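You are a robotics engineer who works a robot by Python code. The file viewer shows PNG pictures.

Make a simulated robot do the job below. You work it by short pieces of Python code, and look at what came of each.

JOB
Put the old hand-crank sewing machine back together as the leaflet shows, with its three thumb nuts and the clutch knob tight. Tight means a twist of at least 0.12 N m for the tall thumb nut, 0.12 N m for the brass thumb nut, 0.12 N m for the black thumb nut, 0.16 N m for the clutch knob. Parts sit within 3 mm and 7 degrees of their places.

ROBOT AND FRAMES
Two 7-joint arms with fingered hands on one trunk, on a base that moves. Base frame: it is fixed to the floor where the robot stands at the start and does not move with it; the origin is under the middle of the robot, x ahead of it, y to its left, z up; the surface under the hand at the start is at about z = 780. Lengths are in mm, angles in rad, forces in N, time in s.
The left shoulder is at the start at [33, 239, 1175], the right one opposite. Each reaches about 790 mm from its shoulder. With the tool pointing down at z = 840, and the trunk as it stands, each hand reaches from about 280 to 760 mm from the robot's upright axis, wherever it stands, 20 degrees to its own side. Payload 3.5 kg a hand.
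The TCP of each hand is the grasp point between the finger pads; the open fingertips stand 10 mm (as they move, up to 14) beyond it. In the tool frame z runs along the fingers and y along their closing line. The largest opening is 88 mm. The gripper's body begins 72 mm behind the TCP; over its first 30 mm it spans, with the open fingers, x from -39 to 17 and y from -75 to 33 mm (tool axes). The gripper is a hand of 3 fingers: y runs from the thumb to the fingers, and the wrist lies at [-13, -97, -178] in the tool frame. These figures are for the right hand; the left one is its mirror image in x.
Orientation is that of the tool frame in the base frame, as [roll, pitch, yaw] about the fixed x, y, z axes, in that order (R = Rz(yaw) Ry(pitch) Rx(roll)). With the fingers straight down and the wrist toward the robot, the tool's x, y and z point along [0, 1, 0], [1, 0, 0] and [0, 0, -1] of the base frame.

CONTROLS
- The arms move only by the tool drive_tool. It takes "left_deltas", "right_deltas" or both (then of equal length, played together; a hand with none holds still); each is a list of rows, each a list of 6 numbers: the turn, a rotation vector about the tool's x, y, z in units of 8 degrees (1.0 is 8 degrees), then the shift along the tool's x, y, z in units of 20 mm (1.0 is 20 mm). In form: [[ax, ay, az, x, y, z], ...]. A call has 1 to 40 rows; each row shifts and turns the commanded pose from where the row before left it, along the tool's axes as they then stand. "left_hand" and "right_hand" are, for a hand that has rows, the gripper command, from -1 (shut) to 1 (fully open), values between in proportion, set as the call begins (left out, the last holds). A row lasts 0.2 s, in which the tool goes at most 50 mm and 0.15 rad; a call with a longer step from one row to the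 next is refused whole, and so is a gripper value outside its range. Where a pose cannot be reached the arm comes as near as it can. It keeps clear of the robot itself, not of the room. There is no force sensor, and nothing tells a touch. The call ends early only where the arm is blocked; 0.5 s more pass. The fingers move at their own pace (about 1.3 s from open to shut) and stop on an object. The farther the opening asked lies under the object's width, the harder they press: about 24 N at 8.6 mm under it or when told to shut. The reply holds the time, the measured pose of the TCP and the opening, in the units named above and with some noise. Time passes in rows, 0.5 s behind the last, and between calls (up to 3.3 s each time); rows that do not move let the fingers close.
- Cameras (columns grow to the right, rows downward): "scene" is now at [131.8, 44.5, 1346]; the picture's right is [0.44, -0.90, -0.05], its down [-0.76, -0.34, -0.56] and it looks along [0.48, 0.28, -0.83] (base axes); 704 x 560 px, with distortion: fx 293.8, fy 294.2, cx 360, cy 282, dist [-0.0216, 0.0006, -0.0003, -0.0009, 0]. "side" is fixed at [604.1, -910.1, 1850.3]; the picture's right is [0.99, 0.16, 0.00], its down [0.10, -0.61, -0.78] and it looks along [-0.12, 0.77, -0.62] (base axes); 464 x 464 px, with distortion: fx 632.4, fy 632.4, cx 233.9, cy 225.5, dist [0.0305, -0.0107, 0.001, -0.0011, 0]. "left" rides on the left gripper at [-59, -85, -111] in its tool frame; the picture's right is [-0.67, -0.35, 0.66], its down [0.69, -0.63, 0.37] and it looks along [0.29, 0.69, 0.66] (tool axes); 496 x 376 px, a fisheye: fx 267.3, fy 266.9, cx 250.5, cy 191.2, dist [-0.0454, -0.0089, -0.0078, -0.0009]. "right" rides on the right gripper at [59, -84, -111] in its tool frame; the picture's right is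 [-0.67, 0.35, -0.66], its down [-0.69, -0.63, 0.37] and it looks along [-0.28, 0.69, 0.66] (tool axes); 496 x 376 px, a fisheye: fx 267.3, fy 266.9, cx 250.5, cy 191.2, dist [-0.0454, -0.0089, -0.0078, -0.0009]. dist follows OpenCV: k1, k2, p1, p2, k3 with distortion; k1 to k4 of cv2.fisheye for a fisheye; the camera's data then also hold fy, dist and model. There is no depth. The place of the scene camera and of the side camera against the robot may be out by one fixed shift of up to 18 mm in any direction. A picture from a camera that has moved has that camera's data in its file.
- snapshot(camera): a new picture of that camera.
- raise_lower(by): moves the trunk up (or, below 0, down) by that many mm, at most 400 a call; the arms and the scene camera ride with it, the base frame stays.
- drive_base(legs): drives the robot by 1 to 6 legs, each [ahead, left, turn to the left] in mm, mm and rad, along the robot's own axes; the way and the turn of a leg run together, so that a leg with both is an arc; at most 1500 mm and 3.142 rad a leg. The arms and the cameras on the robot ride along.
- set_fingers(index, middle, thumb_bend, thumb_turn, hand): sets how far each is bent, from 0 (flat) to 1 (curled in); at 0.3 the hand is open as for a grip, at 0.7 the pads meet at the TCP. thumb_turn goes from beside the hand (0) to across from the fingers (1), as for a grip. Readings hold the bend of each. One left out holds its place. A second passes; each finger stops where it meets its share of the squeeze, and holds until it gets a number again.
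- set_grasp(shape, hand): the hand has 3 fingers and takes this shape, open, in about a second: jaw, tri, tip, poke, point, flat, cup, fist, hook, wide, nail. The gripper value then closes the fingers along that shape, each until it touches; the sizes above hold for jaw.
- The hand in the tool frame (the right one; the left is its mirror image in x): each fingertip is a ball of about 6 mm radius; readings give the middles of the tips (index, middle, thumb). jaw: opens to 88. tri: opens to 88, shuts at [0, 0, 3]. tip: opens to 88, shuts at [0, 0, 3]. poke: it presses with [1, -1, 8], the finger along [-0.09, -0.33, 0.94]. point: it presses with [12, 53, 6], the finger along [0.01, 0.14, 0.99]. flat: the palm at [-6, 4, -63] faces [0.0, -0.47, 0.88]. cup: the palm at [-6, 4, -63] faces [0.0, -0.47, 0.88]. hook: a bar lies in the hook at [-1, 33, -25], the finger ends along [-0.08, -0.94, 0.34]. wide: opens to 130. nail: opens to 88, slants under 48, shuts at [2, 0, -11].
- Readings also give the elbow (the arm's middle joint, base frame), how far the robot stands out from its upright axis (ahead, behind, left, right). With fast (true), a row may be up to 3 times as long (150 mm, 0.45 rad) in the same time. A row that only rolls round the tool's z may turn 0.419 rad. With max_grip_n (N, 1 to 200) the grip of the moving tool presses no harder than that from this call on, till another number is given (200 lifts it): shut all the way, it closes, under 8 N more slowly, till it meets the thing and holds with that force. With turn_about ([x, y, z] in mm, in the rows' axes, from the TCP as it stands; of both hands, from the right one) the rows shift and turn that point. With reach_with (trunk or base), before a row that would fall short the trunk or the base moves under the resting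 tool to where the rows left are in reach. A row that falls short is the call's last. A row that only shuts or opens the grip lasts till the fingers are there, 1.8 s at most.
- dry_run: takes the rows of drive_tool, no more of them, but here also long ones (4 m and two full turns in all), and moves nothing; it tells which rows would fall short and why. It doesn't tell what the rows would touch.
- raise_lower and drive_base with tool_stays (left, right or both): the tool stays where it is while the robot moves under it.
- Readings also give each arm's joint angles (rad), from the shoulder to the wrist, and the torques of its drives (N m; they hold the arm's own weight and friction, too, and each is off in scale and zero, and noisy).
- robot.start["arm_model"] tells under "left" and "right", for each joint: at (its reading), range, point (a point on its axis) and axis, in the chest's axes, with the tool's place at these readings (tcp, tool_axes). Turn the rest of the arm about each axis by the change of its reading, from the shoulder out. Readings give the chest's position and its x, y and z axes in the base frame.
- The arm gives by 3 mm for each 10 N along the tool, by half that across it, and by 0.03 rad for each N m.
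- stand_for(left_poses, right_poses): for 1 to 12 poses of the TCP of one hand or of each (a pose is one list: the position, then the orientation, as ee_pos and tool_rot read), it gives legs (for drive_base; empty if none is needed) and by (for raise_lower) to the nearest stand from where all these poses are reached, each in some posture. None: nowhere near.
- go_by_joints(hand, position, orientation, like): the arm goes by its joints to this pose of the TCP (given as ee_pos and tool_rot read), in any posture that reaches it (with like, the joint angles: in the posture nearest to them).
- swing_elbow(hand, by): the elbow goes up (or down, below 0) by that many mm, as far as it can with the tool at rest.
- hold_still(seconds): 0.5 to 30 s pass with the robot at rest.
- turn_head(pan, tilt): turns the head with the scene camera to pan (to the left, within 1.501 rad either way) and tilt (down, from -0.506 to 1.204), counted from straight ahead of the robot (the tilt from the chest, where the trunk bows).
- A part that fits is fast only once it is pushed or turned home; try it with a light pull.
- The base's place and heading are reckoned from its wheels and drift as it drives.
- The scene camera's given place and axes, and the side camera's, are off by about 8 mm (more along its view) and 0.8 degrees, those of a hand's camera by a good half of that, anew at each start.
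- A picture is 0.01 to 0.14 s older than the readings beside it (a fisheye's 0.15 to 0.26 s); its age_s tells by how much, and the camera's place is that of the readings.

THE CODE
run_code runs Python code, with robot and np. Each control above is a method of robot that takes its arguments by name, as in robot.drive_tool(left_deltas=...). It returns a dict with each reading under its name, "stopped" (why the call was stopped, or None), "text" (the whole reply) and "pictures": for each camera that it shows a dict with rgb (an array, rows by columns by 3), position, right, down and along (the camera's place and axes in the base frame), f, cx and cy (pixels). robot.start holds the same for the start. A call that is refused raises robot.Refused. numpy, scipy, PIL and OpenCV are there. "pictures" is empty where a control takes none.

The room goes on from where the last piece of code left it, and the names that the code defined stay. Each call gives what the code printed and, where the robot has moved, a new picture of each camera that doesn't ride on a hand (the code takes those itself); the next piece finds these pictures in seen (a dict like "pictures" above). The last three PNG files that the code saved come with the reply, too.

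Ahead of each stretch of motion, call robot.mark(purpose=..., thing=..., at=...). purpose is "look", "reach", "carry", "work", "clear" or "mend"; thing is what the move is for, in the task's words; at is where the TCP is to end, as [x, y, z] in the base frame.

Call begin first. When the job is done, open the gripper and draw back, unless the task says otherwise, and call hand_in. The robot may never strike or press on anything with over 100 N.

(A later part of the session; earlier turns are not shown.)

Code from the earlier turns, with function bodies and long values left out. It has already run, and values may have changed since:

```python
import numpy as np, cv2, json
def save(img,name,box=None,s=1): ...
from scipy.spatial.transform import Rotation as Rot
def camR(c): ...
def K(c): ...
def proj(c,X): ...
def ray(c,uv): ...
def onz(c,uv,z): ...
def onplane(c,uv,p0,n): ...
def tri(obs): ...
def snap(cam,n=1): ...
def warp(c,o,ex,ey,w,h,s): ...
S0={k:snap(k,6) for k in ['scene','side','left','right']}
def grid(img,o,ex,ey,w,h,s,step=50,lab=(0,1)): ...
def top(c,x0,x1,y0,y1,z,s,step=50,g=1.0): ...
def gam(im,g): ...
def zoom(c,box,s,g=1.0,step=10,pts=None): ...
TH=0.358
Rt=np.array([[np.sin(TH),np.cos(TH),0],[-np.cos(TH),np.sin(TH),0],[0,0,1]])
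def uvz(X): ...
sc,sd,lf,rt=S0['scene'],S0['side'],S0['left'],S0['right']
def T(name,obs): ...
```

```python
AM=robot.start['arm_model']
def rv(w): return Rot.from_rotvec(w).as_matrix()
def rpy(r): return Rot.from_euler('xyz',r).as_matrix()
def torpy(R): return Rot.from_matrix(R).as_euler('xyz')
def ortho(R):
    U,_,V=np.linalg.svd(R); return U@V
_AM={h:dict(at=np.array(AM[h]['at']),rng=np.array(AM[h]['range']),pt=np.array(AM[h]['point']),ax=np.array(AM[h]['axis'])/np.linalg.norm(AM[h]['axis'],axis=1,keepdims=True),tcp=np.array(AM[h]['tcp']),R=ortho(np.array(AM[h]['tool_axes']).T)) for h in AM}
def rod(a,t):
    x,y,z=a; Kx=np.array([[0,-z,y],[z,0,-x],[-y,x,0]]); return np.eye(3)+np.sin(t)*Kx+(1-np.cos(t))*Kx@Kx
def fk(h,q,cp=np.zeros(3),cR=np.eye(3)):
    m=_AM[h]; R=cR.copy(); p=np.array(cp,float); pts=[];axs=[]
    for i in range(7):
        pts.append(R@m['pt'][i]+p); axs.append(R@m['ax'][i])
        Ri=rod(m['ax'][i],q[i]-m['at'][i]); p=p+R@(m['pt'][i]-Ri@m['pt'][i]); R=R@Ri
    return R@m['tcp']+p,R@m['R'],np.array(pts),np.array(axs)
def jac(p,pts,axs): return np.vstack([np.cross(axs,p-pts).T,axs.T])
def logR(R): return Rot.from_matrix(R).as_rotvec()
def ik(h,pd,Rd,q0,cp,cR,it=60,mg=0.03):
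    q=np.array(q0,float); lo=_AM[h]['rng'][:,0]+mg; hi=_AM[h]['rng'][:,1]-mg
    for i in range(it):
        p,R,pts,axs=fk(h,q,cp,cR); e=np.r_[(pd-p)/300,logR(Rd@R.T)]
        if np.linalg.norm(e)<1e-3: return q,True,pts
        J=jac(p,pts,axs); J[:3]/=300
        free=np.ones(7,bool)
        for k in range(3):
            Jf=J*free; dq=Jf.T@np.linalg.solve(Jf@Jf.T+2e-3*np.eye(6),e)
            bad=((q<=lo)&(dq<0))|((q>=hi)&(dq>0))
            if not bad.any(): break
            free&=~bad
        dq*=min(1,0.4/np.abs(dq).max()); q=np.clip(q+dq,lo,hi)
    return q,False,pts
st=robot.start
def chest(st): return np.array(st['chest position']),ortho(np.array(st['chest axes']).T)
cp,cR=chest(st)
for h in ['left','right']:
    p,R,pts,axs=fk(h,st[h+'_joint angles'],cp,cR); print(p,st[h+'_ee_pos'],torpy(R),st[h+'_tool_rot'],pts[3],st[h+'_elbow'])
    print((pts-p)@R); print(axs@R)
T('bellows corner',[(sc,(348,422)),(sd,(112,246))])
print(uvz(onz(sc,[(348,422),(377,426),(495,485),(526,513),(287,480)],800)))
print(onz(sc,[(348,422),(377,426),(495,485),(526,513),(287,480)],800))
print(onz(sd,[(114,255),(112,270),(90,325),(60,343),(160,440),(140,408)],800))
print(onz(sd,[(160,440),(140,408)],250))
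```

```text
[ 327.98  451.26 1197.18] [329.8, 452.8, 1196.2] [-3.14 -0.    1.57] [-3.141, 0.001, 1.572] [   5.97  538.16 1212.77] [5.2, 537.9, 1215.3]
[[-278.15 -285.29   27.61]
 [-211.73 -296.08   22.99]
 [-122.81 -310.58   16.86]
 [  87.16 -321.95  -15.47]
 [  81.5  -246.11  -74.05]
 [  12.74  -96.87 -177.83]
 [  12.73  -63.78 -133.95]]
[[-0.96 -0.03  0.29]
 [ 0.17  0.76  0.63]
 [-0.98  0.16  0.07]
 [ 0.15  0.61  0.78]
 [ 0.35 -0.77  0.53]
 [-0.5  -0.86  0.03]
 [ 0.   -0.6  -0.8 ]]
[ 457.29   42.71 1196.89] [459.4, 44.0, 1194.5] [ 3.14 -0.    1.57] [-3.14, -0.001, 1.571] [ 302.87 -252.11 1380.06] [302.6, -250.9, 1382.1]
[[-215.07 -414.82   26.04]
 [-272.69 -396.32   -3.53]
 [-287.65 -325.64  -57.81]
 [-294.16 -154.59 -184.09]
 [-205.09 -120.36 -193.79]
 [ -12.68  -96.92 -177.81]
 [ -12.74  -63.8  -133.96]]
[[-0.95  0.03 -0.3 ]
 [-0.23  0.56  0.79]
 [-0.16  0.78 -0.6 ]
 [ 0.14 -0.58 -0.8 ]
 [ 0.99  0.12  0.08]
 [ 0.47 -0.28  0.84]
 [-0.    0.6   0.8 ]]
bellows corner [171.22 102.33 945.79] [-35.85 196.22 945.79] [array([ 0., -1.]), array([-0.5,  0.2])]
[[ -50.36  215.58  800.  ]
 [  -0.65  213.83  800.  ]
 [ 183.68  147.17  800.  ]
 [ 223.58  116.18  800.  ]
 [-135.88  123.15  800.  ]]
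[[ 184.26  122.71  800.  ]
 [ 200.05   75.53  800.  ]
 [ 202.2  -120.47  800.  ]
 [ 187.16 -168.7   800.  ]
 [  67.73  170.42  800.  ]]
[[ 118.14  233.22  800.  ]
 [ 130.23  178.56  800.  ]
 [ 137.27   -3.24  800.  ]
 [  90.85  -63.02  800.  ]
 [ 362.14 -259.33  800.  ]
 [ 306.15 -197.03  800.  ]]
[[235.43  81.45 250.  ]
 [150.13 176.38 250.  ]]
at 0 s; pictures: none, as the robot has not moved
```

```python
import pickle
ST=dict(robot.start)
PICS={'S0_'+k:v for k,v in S0.items()}
def upd(r):
    global ST
    for k,v in r.items():
        if k not in('pictures',): ST[k]=v
    if r.get('stopped'): print('STOPPED:',r['stopped'])
    return r
def W(p): return Rt@np.array(p,float)
def arc_to(x,y,hd):
    x0,y0,h0=ST['robot x, y, heading']; th=hd-h0
    d=np.array([x-x0,y-y0]); a=-(h0+th/2); Rm=np.array([[np.cos(a),-np.sin(a)],[np.sin(a),np.cos(a)]])
    s=np.sinc(th/2/np.pi); v=Rm@d/s
    return [float(v[0]),float(v[1]),float(th)]
tgt=W([100,20,0]); leg=arc_to(tgt[0],tgt[1],TH); print(leg)
robot.mark(purpose='reach',thing='parts tray and sewing machine',at=[float(x) for x in W([-353,350,1196])])
r=upd(robot.drive_base(legs=[leg])); print(r['text'])
r=upd(robot.turn_head(pan=0.2,tilt=0.874)); print(r['text'])
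```

```text
[38.6582917979398, -96.75163443167489, 0.358]
clock: 2.0
left_ee_pos: [205.6, 453.1, 1195.0]
left_tool_rot: [-3.137, 0.001, 1.928]
left_width: 87.7
left_shape: jaw
left_bend: [0.3, 0.3, 0.3, 0.97]
left_fingertips: [[-5.3, 48.4, 1.6], [8.8, 49.8, 2.5], [-0.2, -49.8, 0.8]]
left_joint angles: [-0.604, 1.573, 1.363, 2.023, 2.314, -1.861, 0.955]
left_joint torques: [2.03, 7.39, 5.21, -1.43, 0.05, 0.06, 0.03]
left_elbow: [-126.5, 420.9, 1216.9]
right_ee_pos: [469.6, 117.6, 1195.7]
right_tool_rot: [-3.137, 0.001, 1.928]
right_width: 87.8
right_shape: jaw
right_bend: [0.3, 0.3, 0.3, 0.97]
right_fingertips: [[4.8, 49.0, 2.1], [-9.0, 49.9, 2.8], [0.2, -49.6, 0.4]]
right_joint angles: [2.278, 0.667, -1.48, 1.686, -2.103, 1.723, -2.147]
right_joint torques: [10.64, 3.15, 5.61, -3.77, -0.27, 0.01, -0.05]
right_elbow: [428.1, -215.3, 1377.4]
trunk travel left (down, up): [-250.0, 205.0]
robot x, y, heading: [56.1, -87.4, 0.354]
stands out: [525.0, 244.0, 605.0, 312.0]
chest position: [58.7, -83.0, 1173.2]
chest axes: [[0.9308, 0.3474, -0.1141], [-0.3498, 0.9368, -0.001], [0.1065, 0.0408, 0.9935]]
head pan, tilt: [0.459, 0.874]
clock: 3.2
left_ee_pos: [205.6, 454.2, 1195.8]
left_tool_rot: [-3.139, 0.003, 1.928]
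left_width: 87.7
left_shape: jaw
left_bend: [0.3, 0.3, 0.3, 0.97]
left_fingertips: [[-5.3, 48.4, 1.6], [8.8, 49.8, 2.5], [-0.2, -49.8, 0.8]]
left_joint angles: [-0.604, 1.573, 1.363, 2.021, 2.314, -1.861, 0.955]
left_joint torques: [2.01, 8.78, 5.0, -1.26, 0.02, 0.11, 0.01]
left_elbow: [-126.5, 422.3, 1212.0]
right_ee_pos: [468.7, 116.7, 1194.6]
right_tool_rot: [-3.137, 0.003, 1.928]
right_width: 87.8
right_shape: jaw
right_bend: [0.3, 0.3, 0.3, 0.97]
right_fingertips: [[4.8, 49.0, 2.1], [-9.0, 49.9, 2.8], [0.2, -49.6, 0.4]]
right_joint angles: [2.278, 0.665, -1.48, 1.686, -2.103, 1.723, -2.147]
right_joint torques: [10.05, 4.13, 5.74, -3.2, -0.29, -0.09, -0.08]
right_elbow: [428.1, -215.3, 1377.4]
trunk travel left (down, up): [-250.0, 205.0]
robot x, y, heading: [56.1, -87.4, 0.354]
stands out: [524.0, 244.0, 606.0, 311.0]
chest position: [57.6, -82.0, 1173.8]
chest axes: [[0.9309, 0.3473, -0.1136], [-0.3497, 0.9368, -0.0018], [0.1058, 0.0414, 0.9935]]
head pan, tilt: [0.201, 0.874]
at 3 s; pictures: scene, side
```

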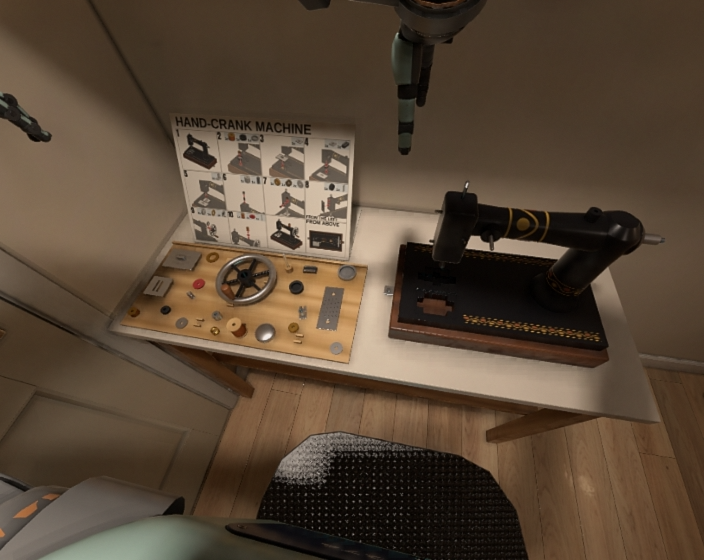

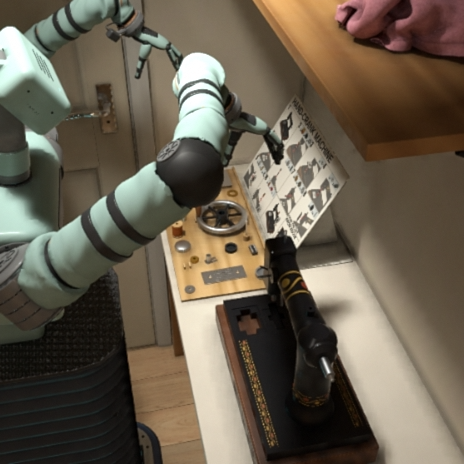

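```python
cs=[robot.snapshot(camera='left')['pictures']['left'] for i in range(4)]
for c in cs: print(c['position'],np.round(c['along'],4).tolist(),c['age_s'])
print(np.std(cs[0]['rgb'].astype(float)-cs[1]['rgb'])/1.414)
S1={k:snap(k,3) for k in ['scene','left','right']}
for k,v in S1.items(): PICS['S1_'+k]=v
save(zoom(S1['left'],(0,0,496,376),2.4,0.8,50),'a.png')
save(zoom(S1['right'],(0,0,496,376),2.4,0.6,50),'b.png')
save(zoom(S1['scene'],(380,170,680,380),4,0.5,20),'c.png')
for h in ['left','right']:
    R=rpy(robot.start[h+'_tool_rot']); c=robot.start['pictures'][h]
    print((c['position']-np.array(robot.start[h+'_ee_pos']))@R, np.round(R.T@camR(c),4).tolist())
    R=rpy(ST[h+'_tool_rot']); c=S1[h]
    print((c['position']-np.array(ST[h+'_ee_pos']))@R, np.round(R.T@camR(c),4).tolist())
```

```text
[ 147.8  370.2 1306.4] [0.551, 0.5083, -0.6618] 0.206
[ 147.8  370.2 1306.4] [0.551, 0.5083, -0.6618] 0.206
[ 147.8  370.2 1306.4] [0.551, 0.5083, -0.6618] 0.206
[ 147.8  370.2 1306.4] [0.551, 0.5083, -0.6618] 0.206
1.9468300535409695
[ -57.71  -82.93 -109.69] [[-0.6696, 0.6862, 0.2839], [-0.3504, -0.6292, 0.6938], [0.6548, 0.365, 0.6619]]
[ -58.82  -83.81 -110.21] [[-0.6696, 0.6857, 0.2855], [-0.3472, -0.6288, 0.6957], [0.6566, 0.3667, 0.6591]]
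[  59.43  -83.67 -112.61] [[-0.669, -0.6856, -0.2866], [0.348, -0.6299, 0.6944], [-0.6566, 0.3649, 0.66]]
[  58.81  -85.5  -112.19] [[-0.6691, -0.6865, -0.2845], [0.3481, -0.6278, 0.6963], [-0.6566, 0.3668, 0.659]]
at 3 s; pictures: a.png, b.png, c.png
```

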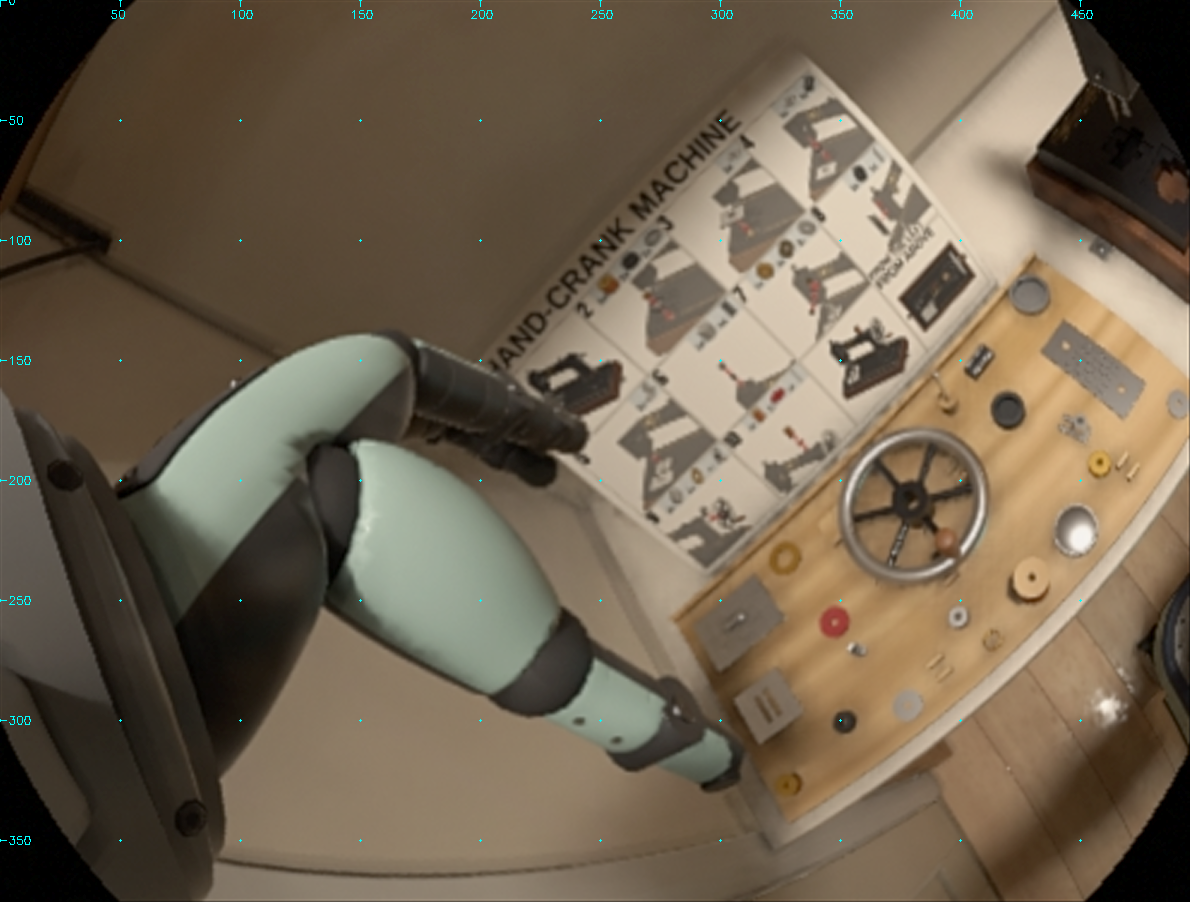

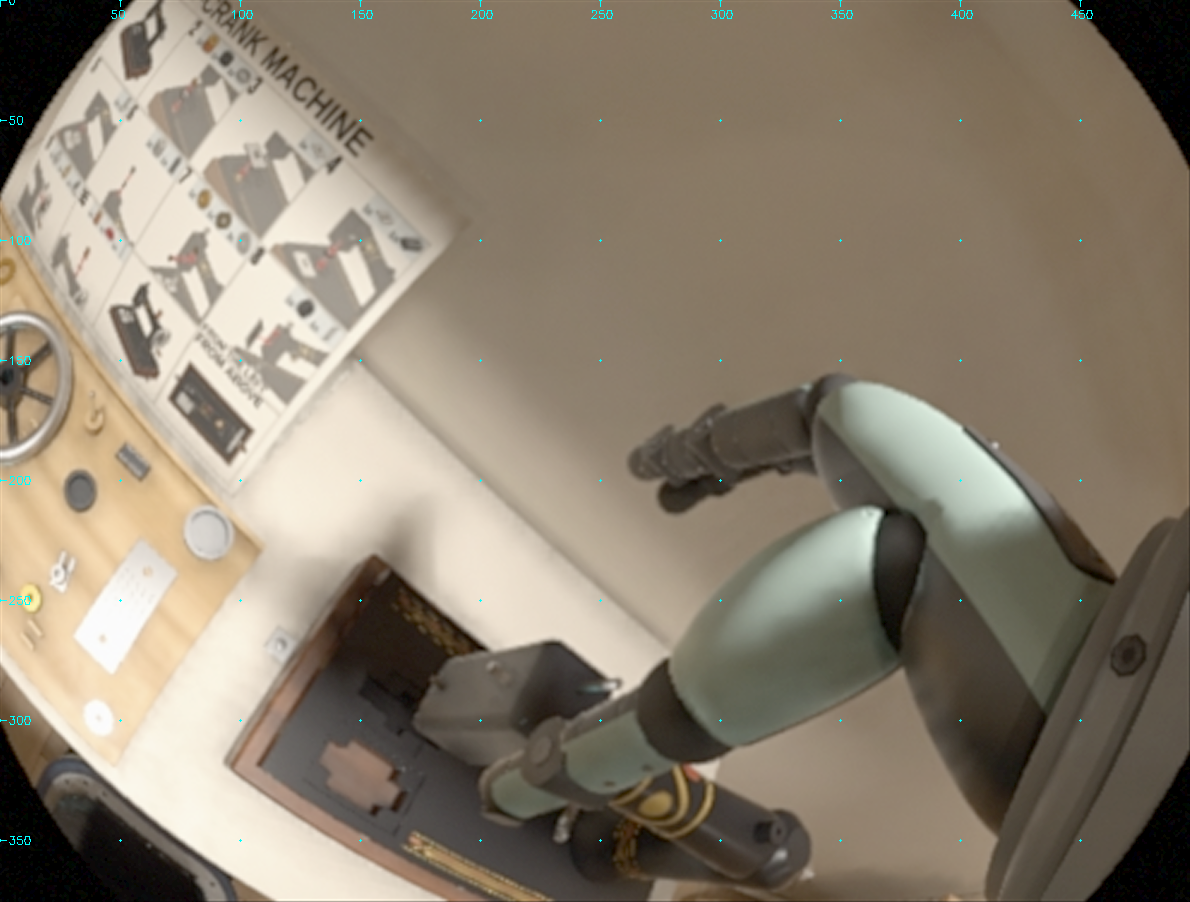

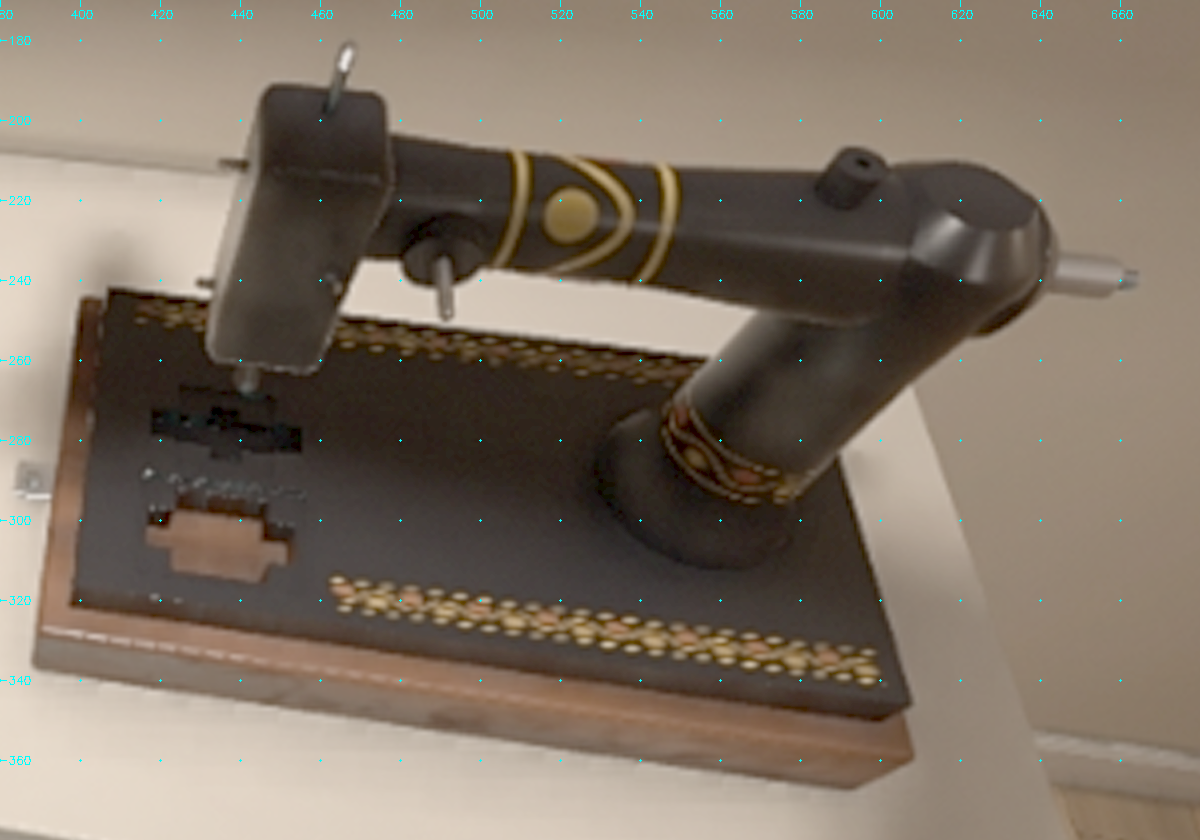

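```python
from scipy.spatial.transform import Slerp
# nominal hand-eye (reported camera in tool frame)
HE={'left':dict(p=np.array([-58.9,-84.5,-111.0]),R=ortho(np.array([[-0.6693,0.686,0.2853],[-0.3484,-0.6289,0.695],[0.6562,0.3661,0.66]]))),
    'right':dict(p=np.array([58.9,-84.5,-111.0]),R=ortho(np.array([[-0.6693,-0.686,-0.2853],[0.3484,-0.6289,0.695],[-0.6562,0.3661,0.66]])))}
HELOG={'left':[],'right':[]}
def tool_from_cam(h,c):
    Rc=ortho(camR(c)); R=Rc@HE[h]['R'].T; return c['position']-R@HE[h]['p'],R
def toT(p,R): return Rt.T@p,Rt.T@R
def Rdown(yaw=0.):
    y=np.array([-np.sin(yaw),np.cos(yaw),0]); z=np.array([0,0,-1.]); return np.array([np.cross(y,z),y,z]).T
def Ryz(y,z):
    z=np.array(z,float); z/=np.linalg.norm(z); y=np.array(y,float); y=y-z*(y@z); y/=np.linalg.norm(y); return np.array([np.cross(y,z),y,z]).T
D=np.pi/180
def Rx(a): return rod([1,0,0],a)
def Ry(a): return rod([0,1,0],a)
def Rz(a): return rod([0,0,1],a)
def camT(c):
    d=dict(c); d['position']=Rt.T@c['position']
    for k in ['right','down','along']: d[k]=Rt.T@c[k]
    return d
def simcam(h,p,R):
    c=dict(S1[h]); Rc=R@HE[h]['R']; c['position']=np.array(p,float)+R@HE[h]['p']; c['right'],c['down'],c['along']=Rc.T; return c
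CMD={h:toT(*tool_from_cam(h,S1[h])) for h in ['left','right']}
print(CMD)
def mkpath(p0,R0,wps,v=32.,w=0.11,blend=40.,ease=True):
    """wps: list of (p,R[,speed]); returns list of (p,R) one per row, corners rounded"""
    Ps=[np.array(p0,float)]+[np.array(x[0],float) for x in wps]; Rs=[R0]
    for x in wps: Rs.append(Rs[-1] if x[1] is None else x[1])
    vs=[x[2] if len(x)>2 else v for x in wps]
    dur=[max(np.linalg.norm(Ps[i+1]-Ps[i])/vs[i],np.linalg.norm(logR(Rs[i].T@Rs[i+1]))/w,1e-3) for i in range(len(wps))]
    Tk=np.r_[0,np.cumsum(dur)]; sl=Slerp(Tk,Rot.from_matrix(np.array(Rs)))
    tau=min(2.0,max(Tk[-1],0.01)) if ease else 0.
    n=max(1,int(np.ceil(Tk[-1]+tau-1e-6))); sc_=(Tk[-1]+tau)/n
    out=[]
    for k in range(1,n+1):
        ts=np.clip(k*sc_-np.linspace(0,tau,15),0,Tk[-1])
        p=np.stack([np.interp(ts,Tk,np.array(Ps)[:,j]) for j in range(3)],1).mean(0)
        out.append((p,sl(ts).mean().as_matrix()))
    return out
def torows(p0,R0,path):
    rows=[]; p,R=p0,R0
    for p1,R1 in path:
        rows.append([float(x) for x in np.r_[logR(R.T@R1)/(8*D),R.T@(p1-p)/20]]); p,R=p1,R1
    return rows
def chestT():
    cp,cR=chest(ST); return Rt.T@cp,Rt.T@cR
def simik(h,path,q=None,verbose=True):
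    cp,cR=chestT(); q=np.array(ST[h+'_joint angles']) if q is None else q; out=[]
    for i,(p,R) in enumerate(path):
        q,ok,pts=ik(h,p,R,q,cp,cR); out.append((q,ok,pts))
    if verbose:
        print('ik ok',[i for i,o in enumerate(out) if not o[1]] or 'all','q',out[-1][0],'elbow',out[-1][2][3],'wrist',out[-1][2][5],'min elbow u',min(o[2][3][0] for o in out).round())
    return out
LO=np.array([-478,738,1030.]); LEX=np.array([1,0,0.]); LEY=np.array([0,-150,-245.]); LH=np.linalg.norm(LEY); LEY/=LH
def preview(h,p,R,lines):
    c=simcam(h,p,R); im=S1[h]['rgb'].copy()
    for a,b in lines:
        q=proj(c,np.linspace(a,b,30)).astype(np.int32); cv2.polylines(im,[q],False,(255,0,0),1)
    return im
lines=[(LO+LEX*x,LO+LEX*x+LEY*LH) for x in np.linspace(0,421,5)]+[(LO+LEY*y,LO+LEY*y+LEX*421) for y in np.linspace(30,LH,4)]
ims=[]
cands=[([-400,575,945],Rdown(20*D)),([-420,560,960],Rdown(15*D)),([-260,590,955],Rdown(10*D)),([-240,585,960],Rdown(5*D))]
for p,R in cands:
    ims.append(preview('left',p,R,lines)); simik('left',mkpath(*CMD['left'],[(p,R)]))
save(np.vstack([np.hstack(ims[:2]),np.hstack(ims[2:])]),'a.png')
```

```text
{'left': (array([-353.48,  352.51, 1195.1 ]), array([[-1.,  0.,  0.],
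       [ 0.,  1., -0.],
       [-0., -0., -1.]])), 'right': (array([  54.93,  479.09, 1195.9 ]), array([[-1., -0.,  0.],
       [-0.,  1., -0.],
       [-0., -0., -1.]]))}
ik ok [12] q [-1.12  2.54  0.49  1.32  1.99 -0.33  0.82] elbow [-337.86  247.36 1288.54] wrist [-378.7   478.8  1123.23] min elbow u -440.0
ik ok all q [-1.12  2.41  0.57  1.33  2.14 -0.38  0.51] elbow [-361.27  221.84 1287.15] wrist [-407.08  463.02 1137.86] min elbow u -440.0
ik ok [11, 12] q [-1.12  2.54  0.8   1.58  1.49 -0.57  1.33] elbow [-331.56  250.67 1293.79] wrist [-259.95  481.21 1137.96] min elbow u -439.0
ik ok [11, 12] q [-1.12  2.54  0.83  1.61  1.5  -0.56  1.25] elbow [-330.94  250.9  1294.44] wrist [-247.66  479.39 1141.42] min elbow u -439.0
at 3 s; pictures: a.png
```

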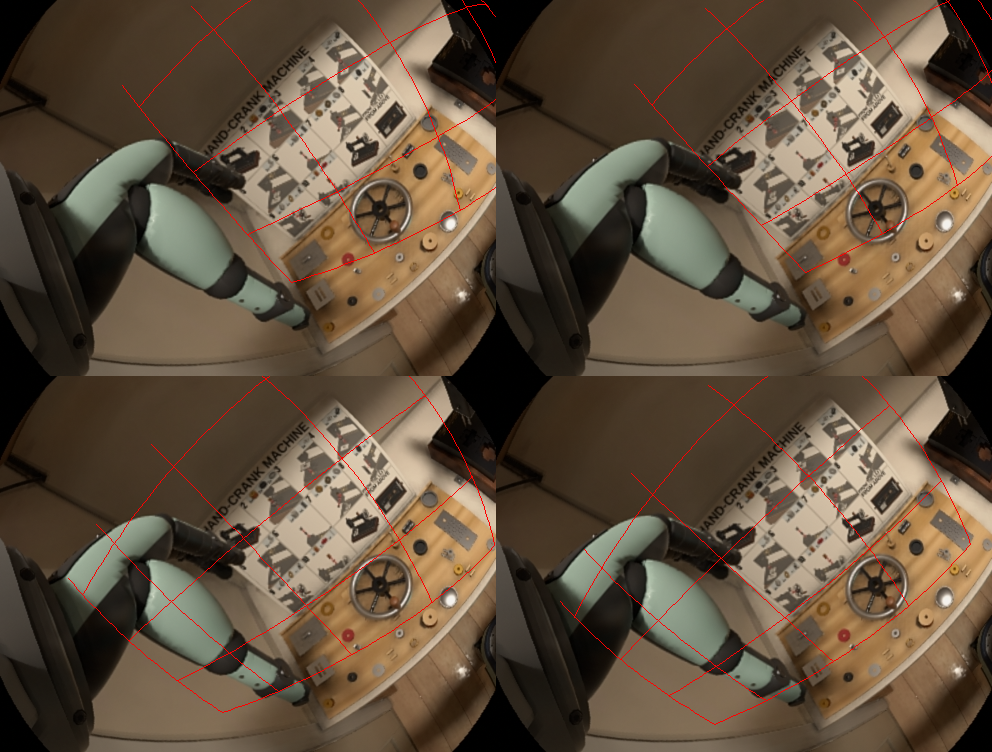

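```python
rng=np.random.default_rng(0)
def margin(h,q): r=_AM[h]['rng']; return np.minimum(q-r[:,0],r[:,1]-q)
def iks(h,p,R,n=60,ch=None,tol=0.6):
    cp,cR=chestT() if ch is None else ch; r=_AM[h]['rng']; sol=[]
    for i in range(n):
        q,ok,pts=ik(h,np.array(p,float),R,rng.uniform(r[:,0],r[:,1]),cp,cR,it=80)
        if ok and all(np.abs(q-s[0]).max()>tol for s in sol): sol.append((q,pts))
    sol.sort(key=lambda s:-margin(h,s[0]).min()); return sol
def show(h,p,R,n=60,ch=None,m=12):
    print(h,p)
    for q,pts in iks(h,p,R,n,ch)[:m]: print('  ',q,'mg %.2f'%margin(h,q).min(),'elb',pts[3].round())
show('left',[-420,560,960],Rdown(15*D),80)
show('left',[-45,545,795],Rdown(0),80)
show('left',[150,460,840],Rdown(0),80)
path=mkpath(*CMD['left'],[([-420,560,960],Rdown(15*D))])
print(robot.dry_run(left_deltas=torows(*CMD['left'],path))['text'])
```

```text
left [-420, 560, 960]
code6:31: RuntimeWarning: divide by zero encountered in scalar divide
  dq*=min(1,0.4/np.abs(dq).max()); q=np.clip(q+dq,lo,hi)
   [ 0.57  1.36 -0.35  1.48  1.46 -1.23  0.82] mg 1.04 elb [-421.  176. 1124.]
   [ 1.12  1.6  -1.26  1.5   1.59 -0.83  0.84] mg 0.96 elb [-419.  187. 1215.]
   [ 0.66  0.58  0.57  1.48  0.97 -1.97  0.49] mg 0.89 elb [-295.  250.  981.]
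   [ 1.5   0.17  1.76  1.5  -0.27 -1.63 -0.67] mg 0.57 elb [-132.  380. 1124.]
   [1.36 0.15 1.58 1.5  1.96 1.76 1.56] mg 0.55 elb [-140.  370. 1087.]
   [0.89 0.32 0.93 1.49 2.39 2.04 1.95] mg 0.47 elb [-220.  303.  990.]
   [ 1.76  1.58 -2.11  1.5  -1.76  0.57 -2.61] mg 0.39 elb [-401.  206. 1267.]
   [ 1.25  1.61 -1.43  1.51 -1.95  0.77 -2.7 ] mg 0.30 elb [-417.  190. 1226.]
   [1.99 0.49 2.46 1.49 1.64 0.96 1.35] mg 0.10 elb [-174.  372. 1279.]
   [ 0.64  1.44 -0.52  1.48 -2.26  1.13 -2.93] mg 0.07 elb [-424.  176. 1148.]
   [-1.11  2.43  0.53  1.33 -1.14  0.36 -2.85] mg 0.05 elb [-359.  224. 1289.]
   [ 2.03  1.47 -2.53  1.48  1.79 -0.38  0.75] mg 0.03 elb [-381.  225. 1296.]
left [-45, 545, 795]
   [ 0.64  0.55 -0.7   1.7   0.71 -1.53  1.34] mg 0.81 elb [-261.  246.  954.]
   [ 1.27  0.83 -1.62  1.72  0.86 -1.16  1.94] mg 0.80 elb [-284.  338. 1112.]
   [ 0.41 -0.03 -0.1   1.68  0.35 -1.59  0.69] mg 0.38 elb [-120.  180.  890.]
   [ 1.55  0.77 -2.01  1.71 -2.83  0.98 -1.48] mg 0.03 elb [-248.  365. 1171.]
   [ 0.51  0.35 -0.46  1.69  2.79  1.59 -2.97] mg 0.03 elb [-217.  216.  917.]
   [ 0.42  0.06 -0.17  1.68  2.59  1.6   2.97] mg 0.03 elb [-142.  186.  891.]
   [ 1.88  0.48 -2.54  1.7   0.66 -0.7   2.72] mg 0.03 elb [-148.  383. 1238.]
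left [150, 460, 840]
   [ 1.04  0.27 -1.19  1.73  0.97 -2.    2.13] mg 0.68 elb [-148.  327. 1003.]
   [ 1.97  0.17 -2.14  1.72  1.27 -1.14  2.64] mg 0.36 elb [ -44.  369. 1241.]
   [ 1.73  0.3  -1.89  1.73 -2.73  1.43 -1.43] mg 0.13 elb [ -96.  385. 1184.]
   [ 0.66  0.01 -0.8   1.71  2.31  2.07 -2.87] mg 0.13 elb [-102.  237.  920.]
   [ 2.32 -0.17 -2.5   1.7  -2.22  0.61 -0.57] mg 0.07 elb [  61.  298. 1287.]
   [ 0.36 -0.37 -0.49  1.69  0.01 -1.82  1.07] mg 0.03 elb [-12. 144. 907.]
every row is in reach
left fingertips at the last pose, as now bent (base frame): [[418.0, 612.0, 961.0], [411.0, 624.0, 960.0], [335.0, 559.0, 962.0]]
at 3 s; pictures: scene, side
```

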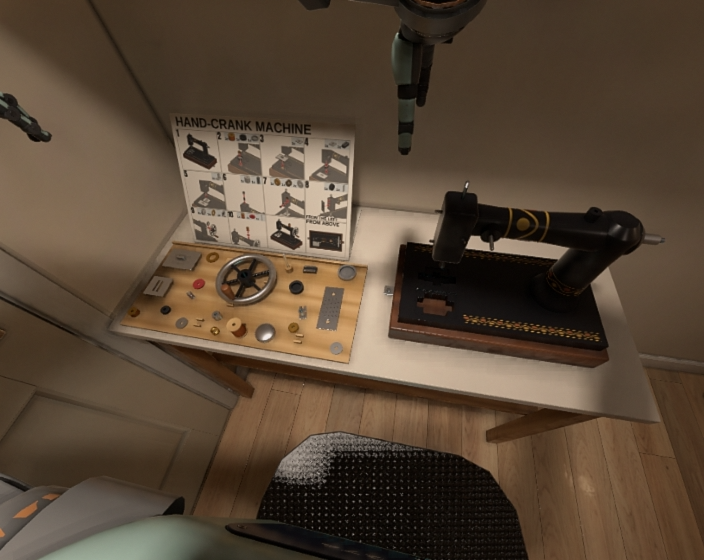

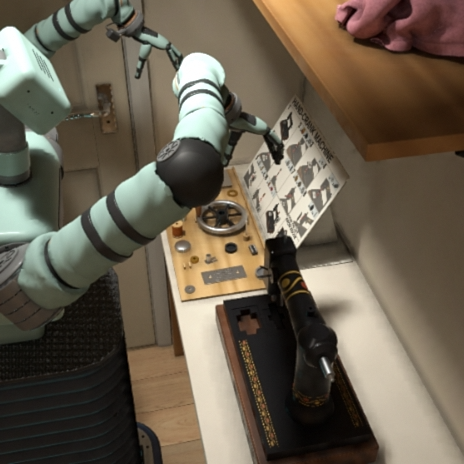

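```python
def jpath(h,q0,q1,n=11):
    cp,cR=chestT()
    for t in np.linspace(0,1,n):
        q=np.array(q0)*(1-t)+np.array(q1)*t; p,R,pts,_=fk(h,q,cp,cR)
        print('%.1f'%t,'tcp',p.round(),'z',R[:,2],'elb',pts[3].round(),'wr',pts[5].round())
cp,cR=chestT()
p1,R1=np.array([-410,555,965.]),Rdown(15*D)
for seed in ([0.57,1.36,-0.35,1.48,1.46,-1.23,0.82],[1.12,1.6,-1.26,1.5,1.59,-0.83,0.84],[0.4,1.0,0.2,1.48,1.2,-1.6,0.7]):
    q1,ok,_=ik('left',p1,R1,seed,cp,cR); print(q1,ok); jpath('left',ST['left_joint angles'],q1)
```

```text
[ 0.56  1.38 -0.35  1.53  1.46 -1.25  0.87] True
0.0 tcp [-351.  348. 1198.] z [ 0. -0. -1.] elb [-439.   26. 1214.] wr [-364.  252. 1376.]
0.1 tcp [-368.  368. 1180.] z [ 0.05  0.01 -1.  ] elb [-441.   34. 1201.] wr [-384.  269. 1356.]
0.2 tcp [-382.  389. 1159.] z [ 0.1   0.02 -1.  ] elb [-443.   44. 1187.] wr [-401.  287. 1334.]
0.3 tcp [-395.  410. 1136.] z [ 0.13  0.03 -0.99] elb [-444.   55. 1175.] wr [-414.  307. 1310.]
0.4 tcp [-404.  432. 1111.] z [ 0.15  0.03 -0.99] elb [-444.   69. 1163.] wr [-423.  328. 1284.]
0.5 tcp [-411.  453. 1084.] z [ 0.16  0.03 -0.99] elb [-443.   83. 1153.] wr [-427.  350. 1258.]
0.6 tcp [-414.  475. 1058.] z [ 0.15  0.03 -0.99] elb [-441.  100. 1144.] wr [-428.  373. 1233.]
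0.7 tcp [-415.  496. 1032.] z [ 0.14  0.02 -0.99] elb [-438.  117. 1137.] wr [-425.  395. 1208.]
0.8 tcp [-414.  516. 1007.] z [ 0.1   0.01 -0.99] elb [-434.  135. 1132.] wr [-418.  417. 1184.]
0.9 tcp [-412.  536.  984.] z [ 0.06  0.01 -1.  ] elb [-429.  153. 1129.] wr [-409.  438. 1162.]
1.0 tcp [-410.  555.  965.] z [-0. -0. -1.] elb [-423.  172. 1129.] wr [-397.  458. 1143.]
[ 1.13  1.62 -1.26  1.56  1.56 -0.85  0.9 ] True
0.0 tcp [-351.  348. 1198.] z [ 0. -0. -1.] elb [-439.   26. 1214.] wr [-364.  252. 1376.]
0.1 tcp [-351.  378. 1171.] z [ 0.09 -0.01 -1.  ] elb [-442.   44. 1203.] wr [-376.  283. 1349.]
0.2 tcp [-349.  408. 1144.] z [ 0.16 -0.02 -0.99] elb [-443.   63. 1194.] wr [-383.  314. 1320.]
0.3 tcp [-346.  436. 1116.] z [ 0.2  -0.03 -0.98] elb [-443.   82. 1188.] wr [-386.  343. 1292.]
0.4 tcp [-344.  463. 1088.] z [ 0.23 -0.03 -0.97] elb [-441.  101. 1185.] wr [-385.  371. 1264.]
0.5 tcp [-344.  487. 1061.] z [ 0.23 -0.03 -0.97] elb [-439.  119. 1184.] wr [-383.  395. 1238.]
0.6 tcp [-347.  507. 1035.] z [ 0.22 -0.03 -0.98] elb [-436.  135. 1187.] wr [-381.  416. 1213.]
0.7 tcp [-354.  525. 1012.] z [ 0.18 -0.03 -0.98] elb [-432.  150. 1192.] wr [-380.  433. 1191.]
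0.8 tcp [-367.  539.  992.] z [ 0.13 -0.02 -0.99] elb [-429.  163. 1199.] wr [-382.  446. 1172.]
0.9 tcp [-386.  549.  976.] z [ 0.07 -0.01 -1.  ] elb [-425.  174. 1208.] wr [-387.  454. 1155.]
1.0 tcp [-410.  555.  965.] z [-0.  0. -1.] elb [-421.  182. 1219.] wr [-397.  458. 1143.]
[ 0.5   0.97  0.15  1.53  1.28 -1.69  0.77] True
0.0 tcp [-351.  348. 1198.] z [ 0. -0. -1.] elb [-439.   26. 1214.] wr [-364.  252. 1376.]
0.1 tcp [-385.  359. 1187.] z [ 0.02  0.04 -1.  ] elb [-441.   26. 1192.] wr [-393.  254. 1360.]
0.2 tcp [-416.  370. 1170.] z [ 0.04  0.07 -1.  ] elb [-442.   30. 1168.] wr [-420.  260. 1340.]
0.3 tcp [-441.  383. 1147.] z [ 0.06  0.09 -0.99] elb [-442.   38. 1145.] wr [-442.  269. 1315.]
0.4 tcp [-460.  398. 1120.] z [ 0.08  0.1  -0.99] elb [-439.   50. 1121.] wr [-458.  284. 1288.]
0.5 tcp [-471.  417. 1091.] z [ 0.09  0.1  -0.99] elb [-435.   67. 1100.] wr [-468.  304. 1259.]
0.6 tcp [-474.  439. 1060.] z [ 0.09  0.09 -0.99] elb [-429.   87. 1080.] wr [-470.  328. 1230.]
0.7 tcp [-469.  465. 1031.] z [ 0.09  0.07 -0.99] elb [-420.  110. 1062.] wr [-464.  357. 1203.]
0.8 tcp [-456.  493. 1004.] z [ 0.08  0.04 -1.  ] elb [-409.  136. 1048.] wr [-450.  389. 1179.]
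0.9 tcp [-436.  523.  982.] z [ 0.05  0.02 -1.  ] elb [-396.  165. 1038.] wr [-428.  423. 1158.]
1.0 tcp [-410.  555.  965.] z [-0. -0. -1.] elb [-380.  194. 1032.] wr [-397.  458. 1143.]
at 3 s; pictures: none, as the robot has not moved
```

```python
LOG=[]
def fl(x): return [float(a) for a in x]
def mark(purpose,thing,p): robot.mark(purpose=purpose,thing=thing,at=[round(a,1) for a in fl(W(p))])
def meas(h): return toT(np.array(ST[h+'_ee_pos']),rpy(ST[h+'_tool_rot']))
def rep(h):
    p,R=meas(h); pc,Rc=CMD[h]
    print(h,'t',ST['clock'],'pos',p,'err',p-pc,'rot err deg',logR(R@Rc.T)/D,'w',ST[h+'_width'],'q',ST[h+'_joint angles'],'elb',uvz(ST[h+'_elbow']).round(),'chest z',ST['chest position'][2])
def gj(h,p,R,like):
    r=upd(robot.go_by_joints(hand=h,position=fl(W(p)),orientation=fl(torpy(Rt@R)),like=fl(like)))
    CMD[h]=(np.array(p,float),R); rep(h); return r
def pic(cam,name,n=3):
    c=camT(snap(cam,n)); c['st']={k:v for k,v in ST.items() if k not in('arm_model','pictures','text')}; c['cam']=cam
    if cam in CMD:
        c['cmd']=CMD[cam]; c['tool']=tool_from_cam(cam,c); p,R=meas(cam)
        HELOG[cam].append(((c['position']-p)@R,R.T@ortho(camR(c))))
    PICS[name]=c; pickle.dump(c,open('pic_%s.pkl'%name,'wb')); return c
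mark('look','leaflet',p1)
r=gj('left',p1,R1,[1.13,1.62,-1.26,1.56,1.56,-0.85,0.9])
c=pic('left','L1',6); print(c['tool'])
save(zoom(c,(0,0,496,376),2.4,0.8,50),'a.png')
save(gam(warp(c,LO-LEX*20-LEY*20,LEX,LEY,460,330,3),0.8),'b.png')
```

```text
left t 7.1 pos [-409.05  555.88  964.8 ] err [ 0.95  0.88 -0.2 ] rot err deg [ 0.05 -0.28 -0.26] w 87.7 q [1.089, 1.637, -1.203, 1.585, 1.557, -0.86, 0.904] elb [-422.  177. 1218.] chest z 1174.5
(array([-410.03,  554.08,  964.64]), array([[-0.97, -0.25,  0.  ],
       [-0.25,  0.97, -0.  ],
       [-0.  , -0.  , -1.  ]]))
at 7 s; pictures: scene, side, a.png, b.png
```

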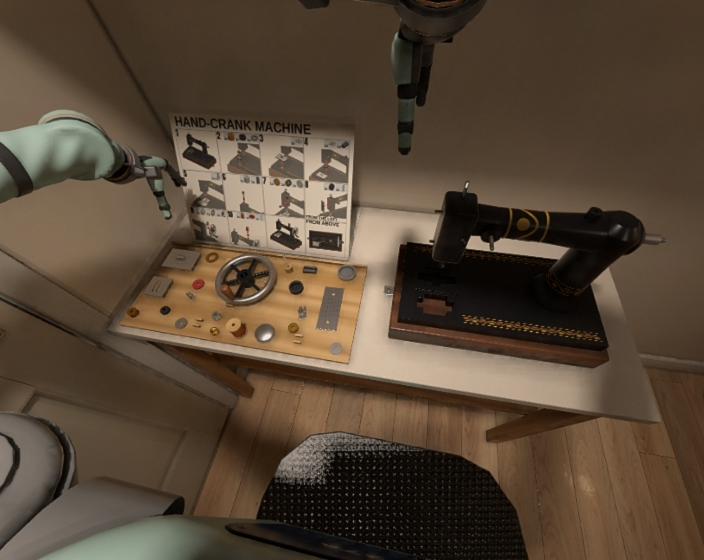

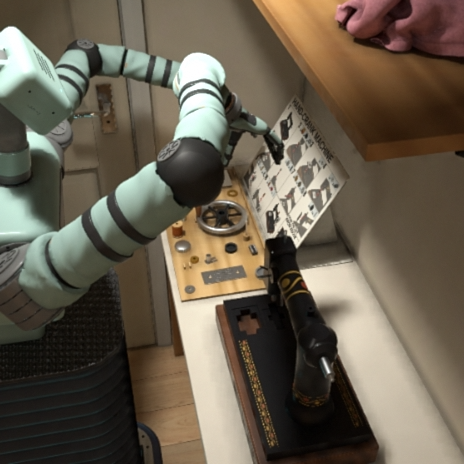

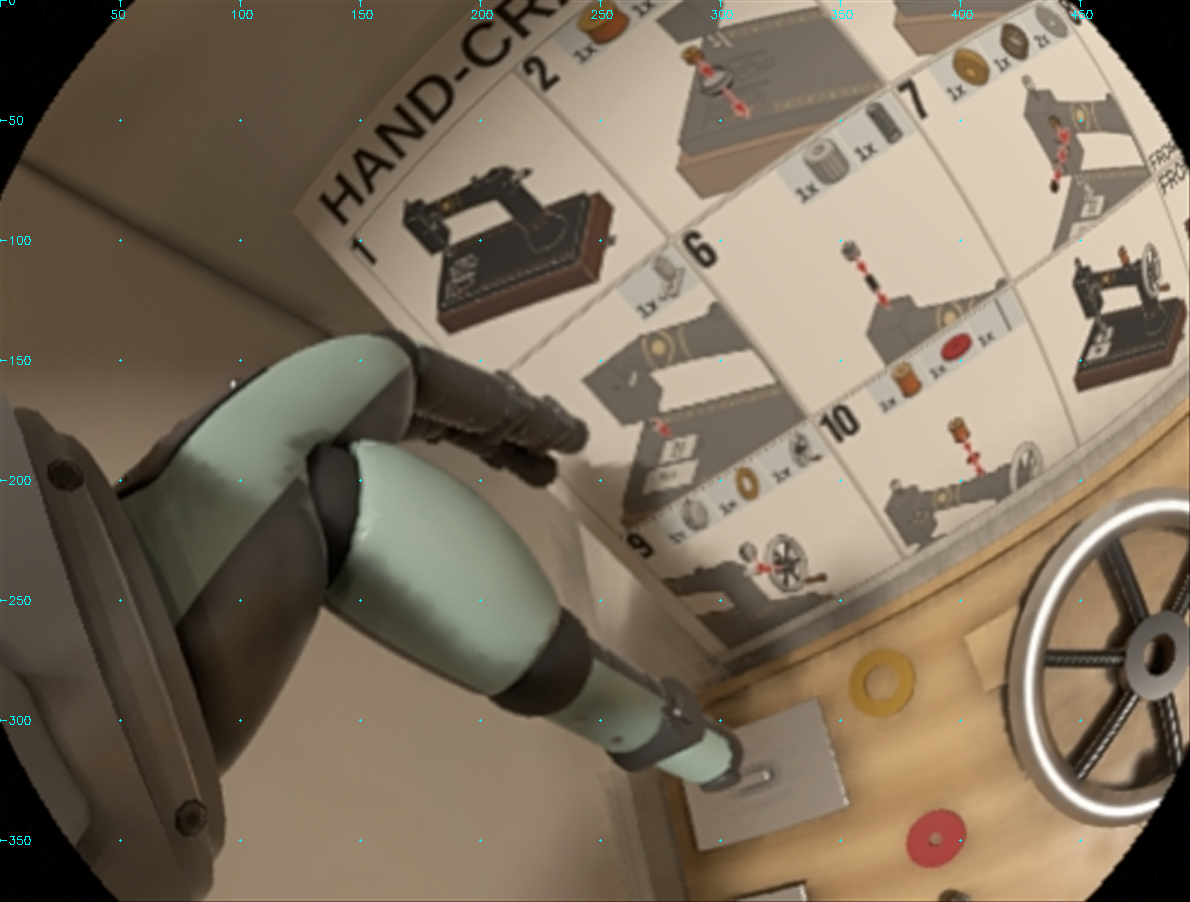

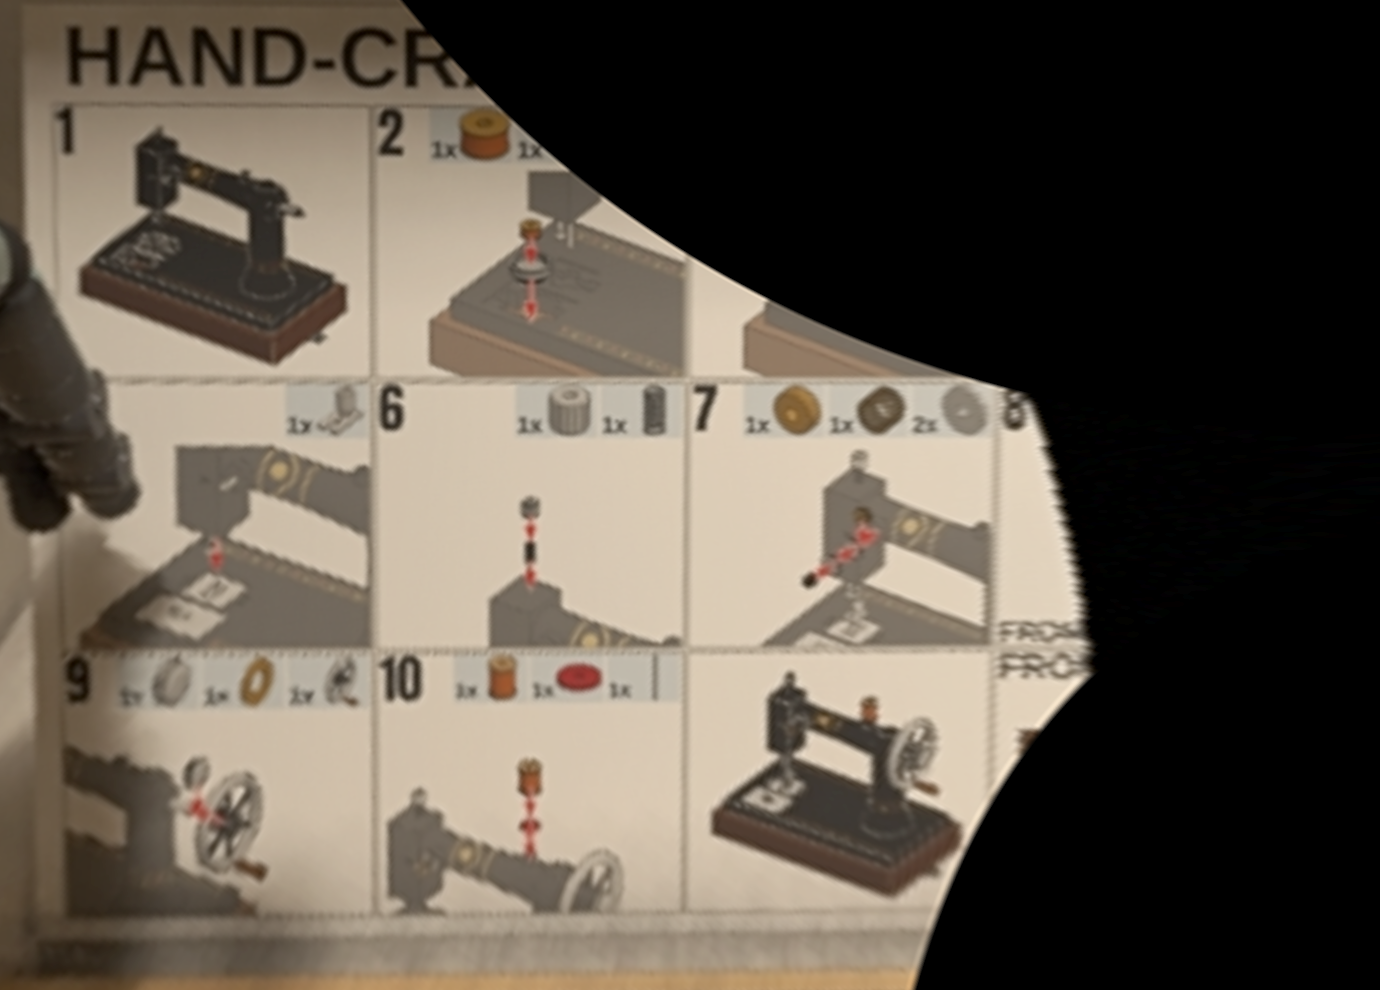

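```python
def panel(c,i,j,s=6,g=0.9,sharp=1.0):
    o=LO+LEX*(-3+104*j)+LEY*(13+91*i)
    im=warp(c,o,LEX,LEY,108,94,s).astype(float)
    b=cv2.GaussianBlur(im,(0,0),s*0.9); im=np.clip(im+sharp*(im-b),0,255)
    return gam(im,g)
c=PICS['L1']
save(np.hstack([panel(c,1,0),panel(c,2,0)]),'a.png')
save(np.hstack([panel(c,0,1),panel(c,1,2)]),'b.png')
save(np.hstack([panel(c,0,0),panel(c,2,2)]),'c.png')
```

```text
at 7 s; pictures: a.png, b.png, c.png
```

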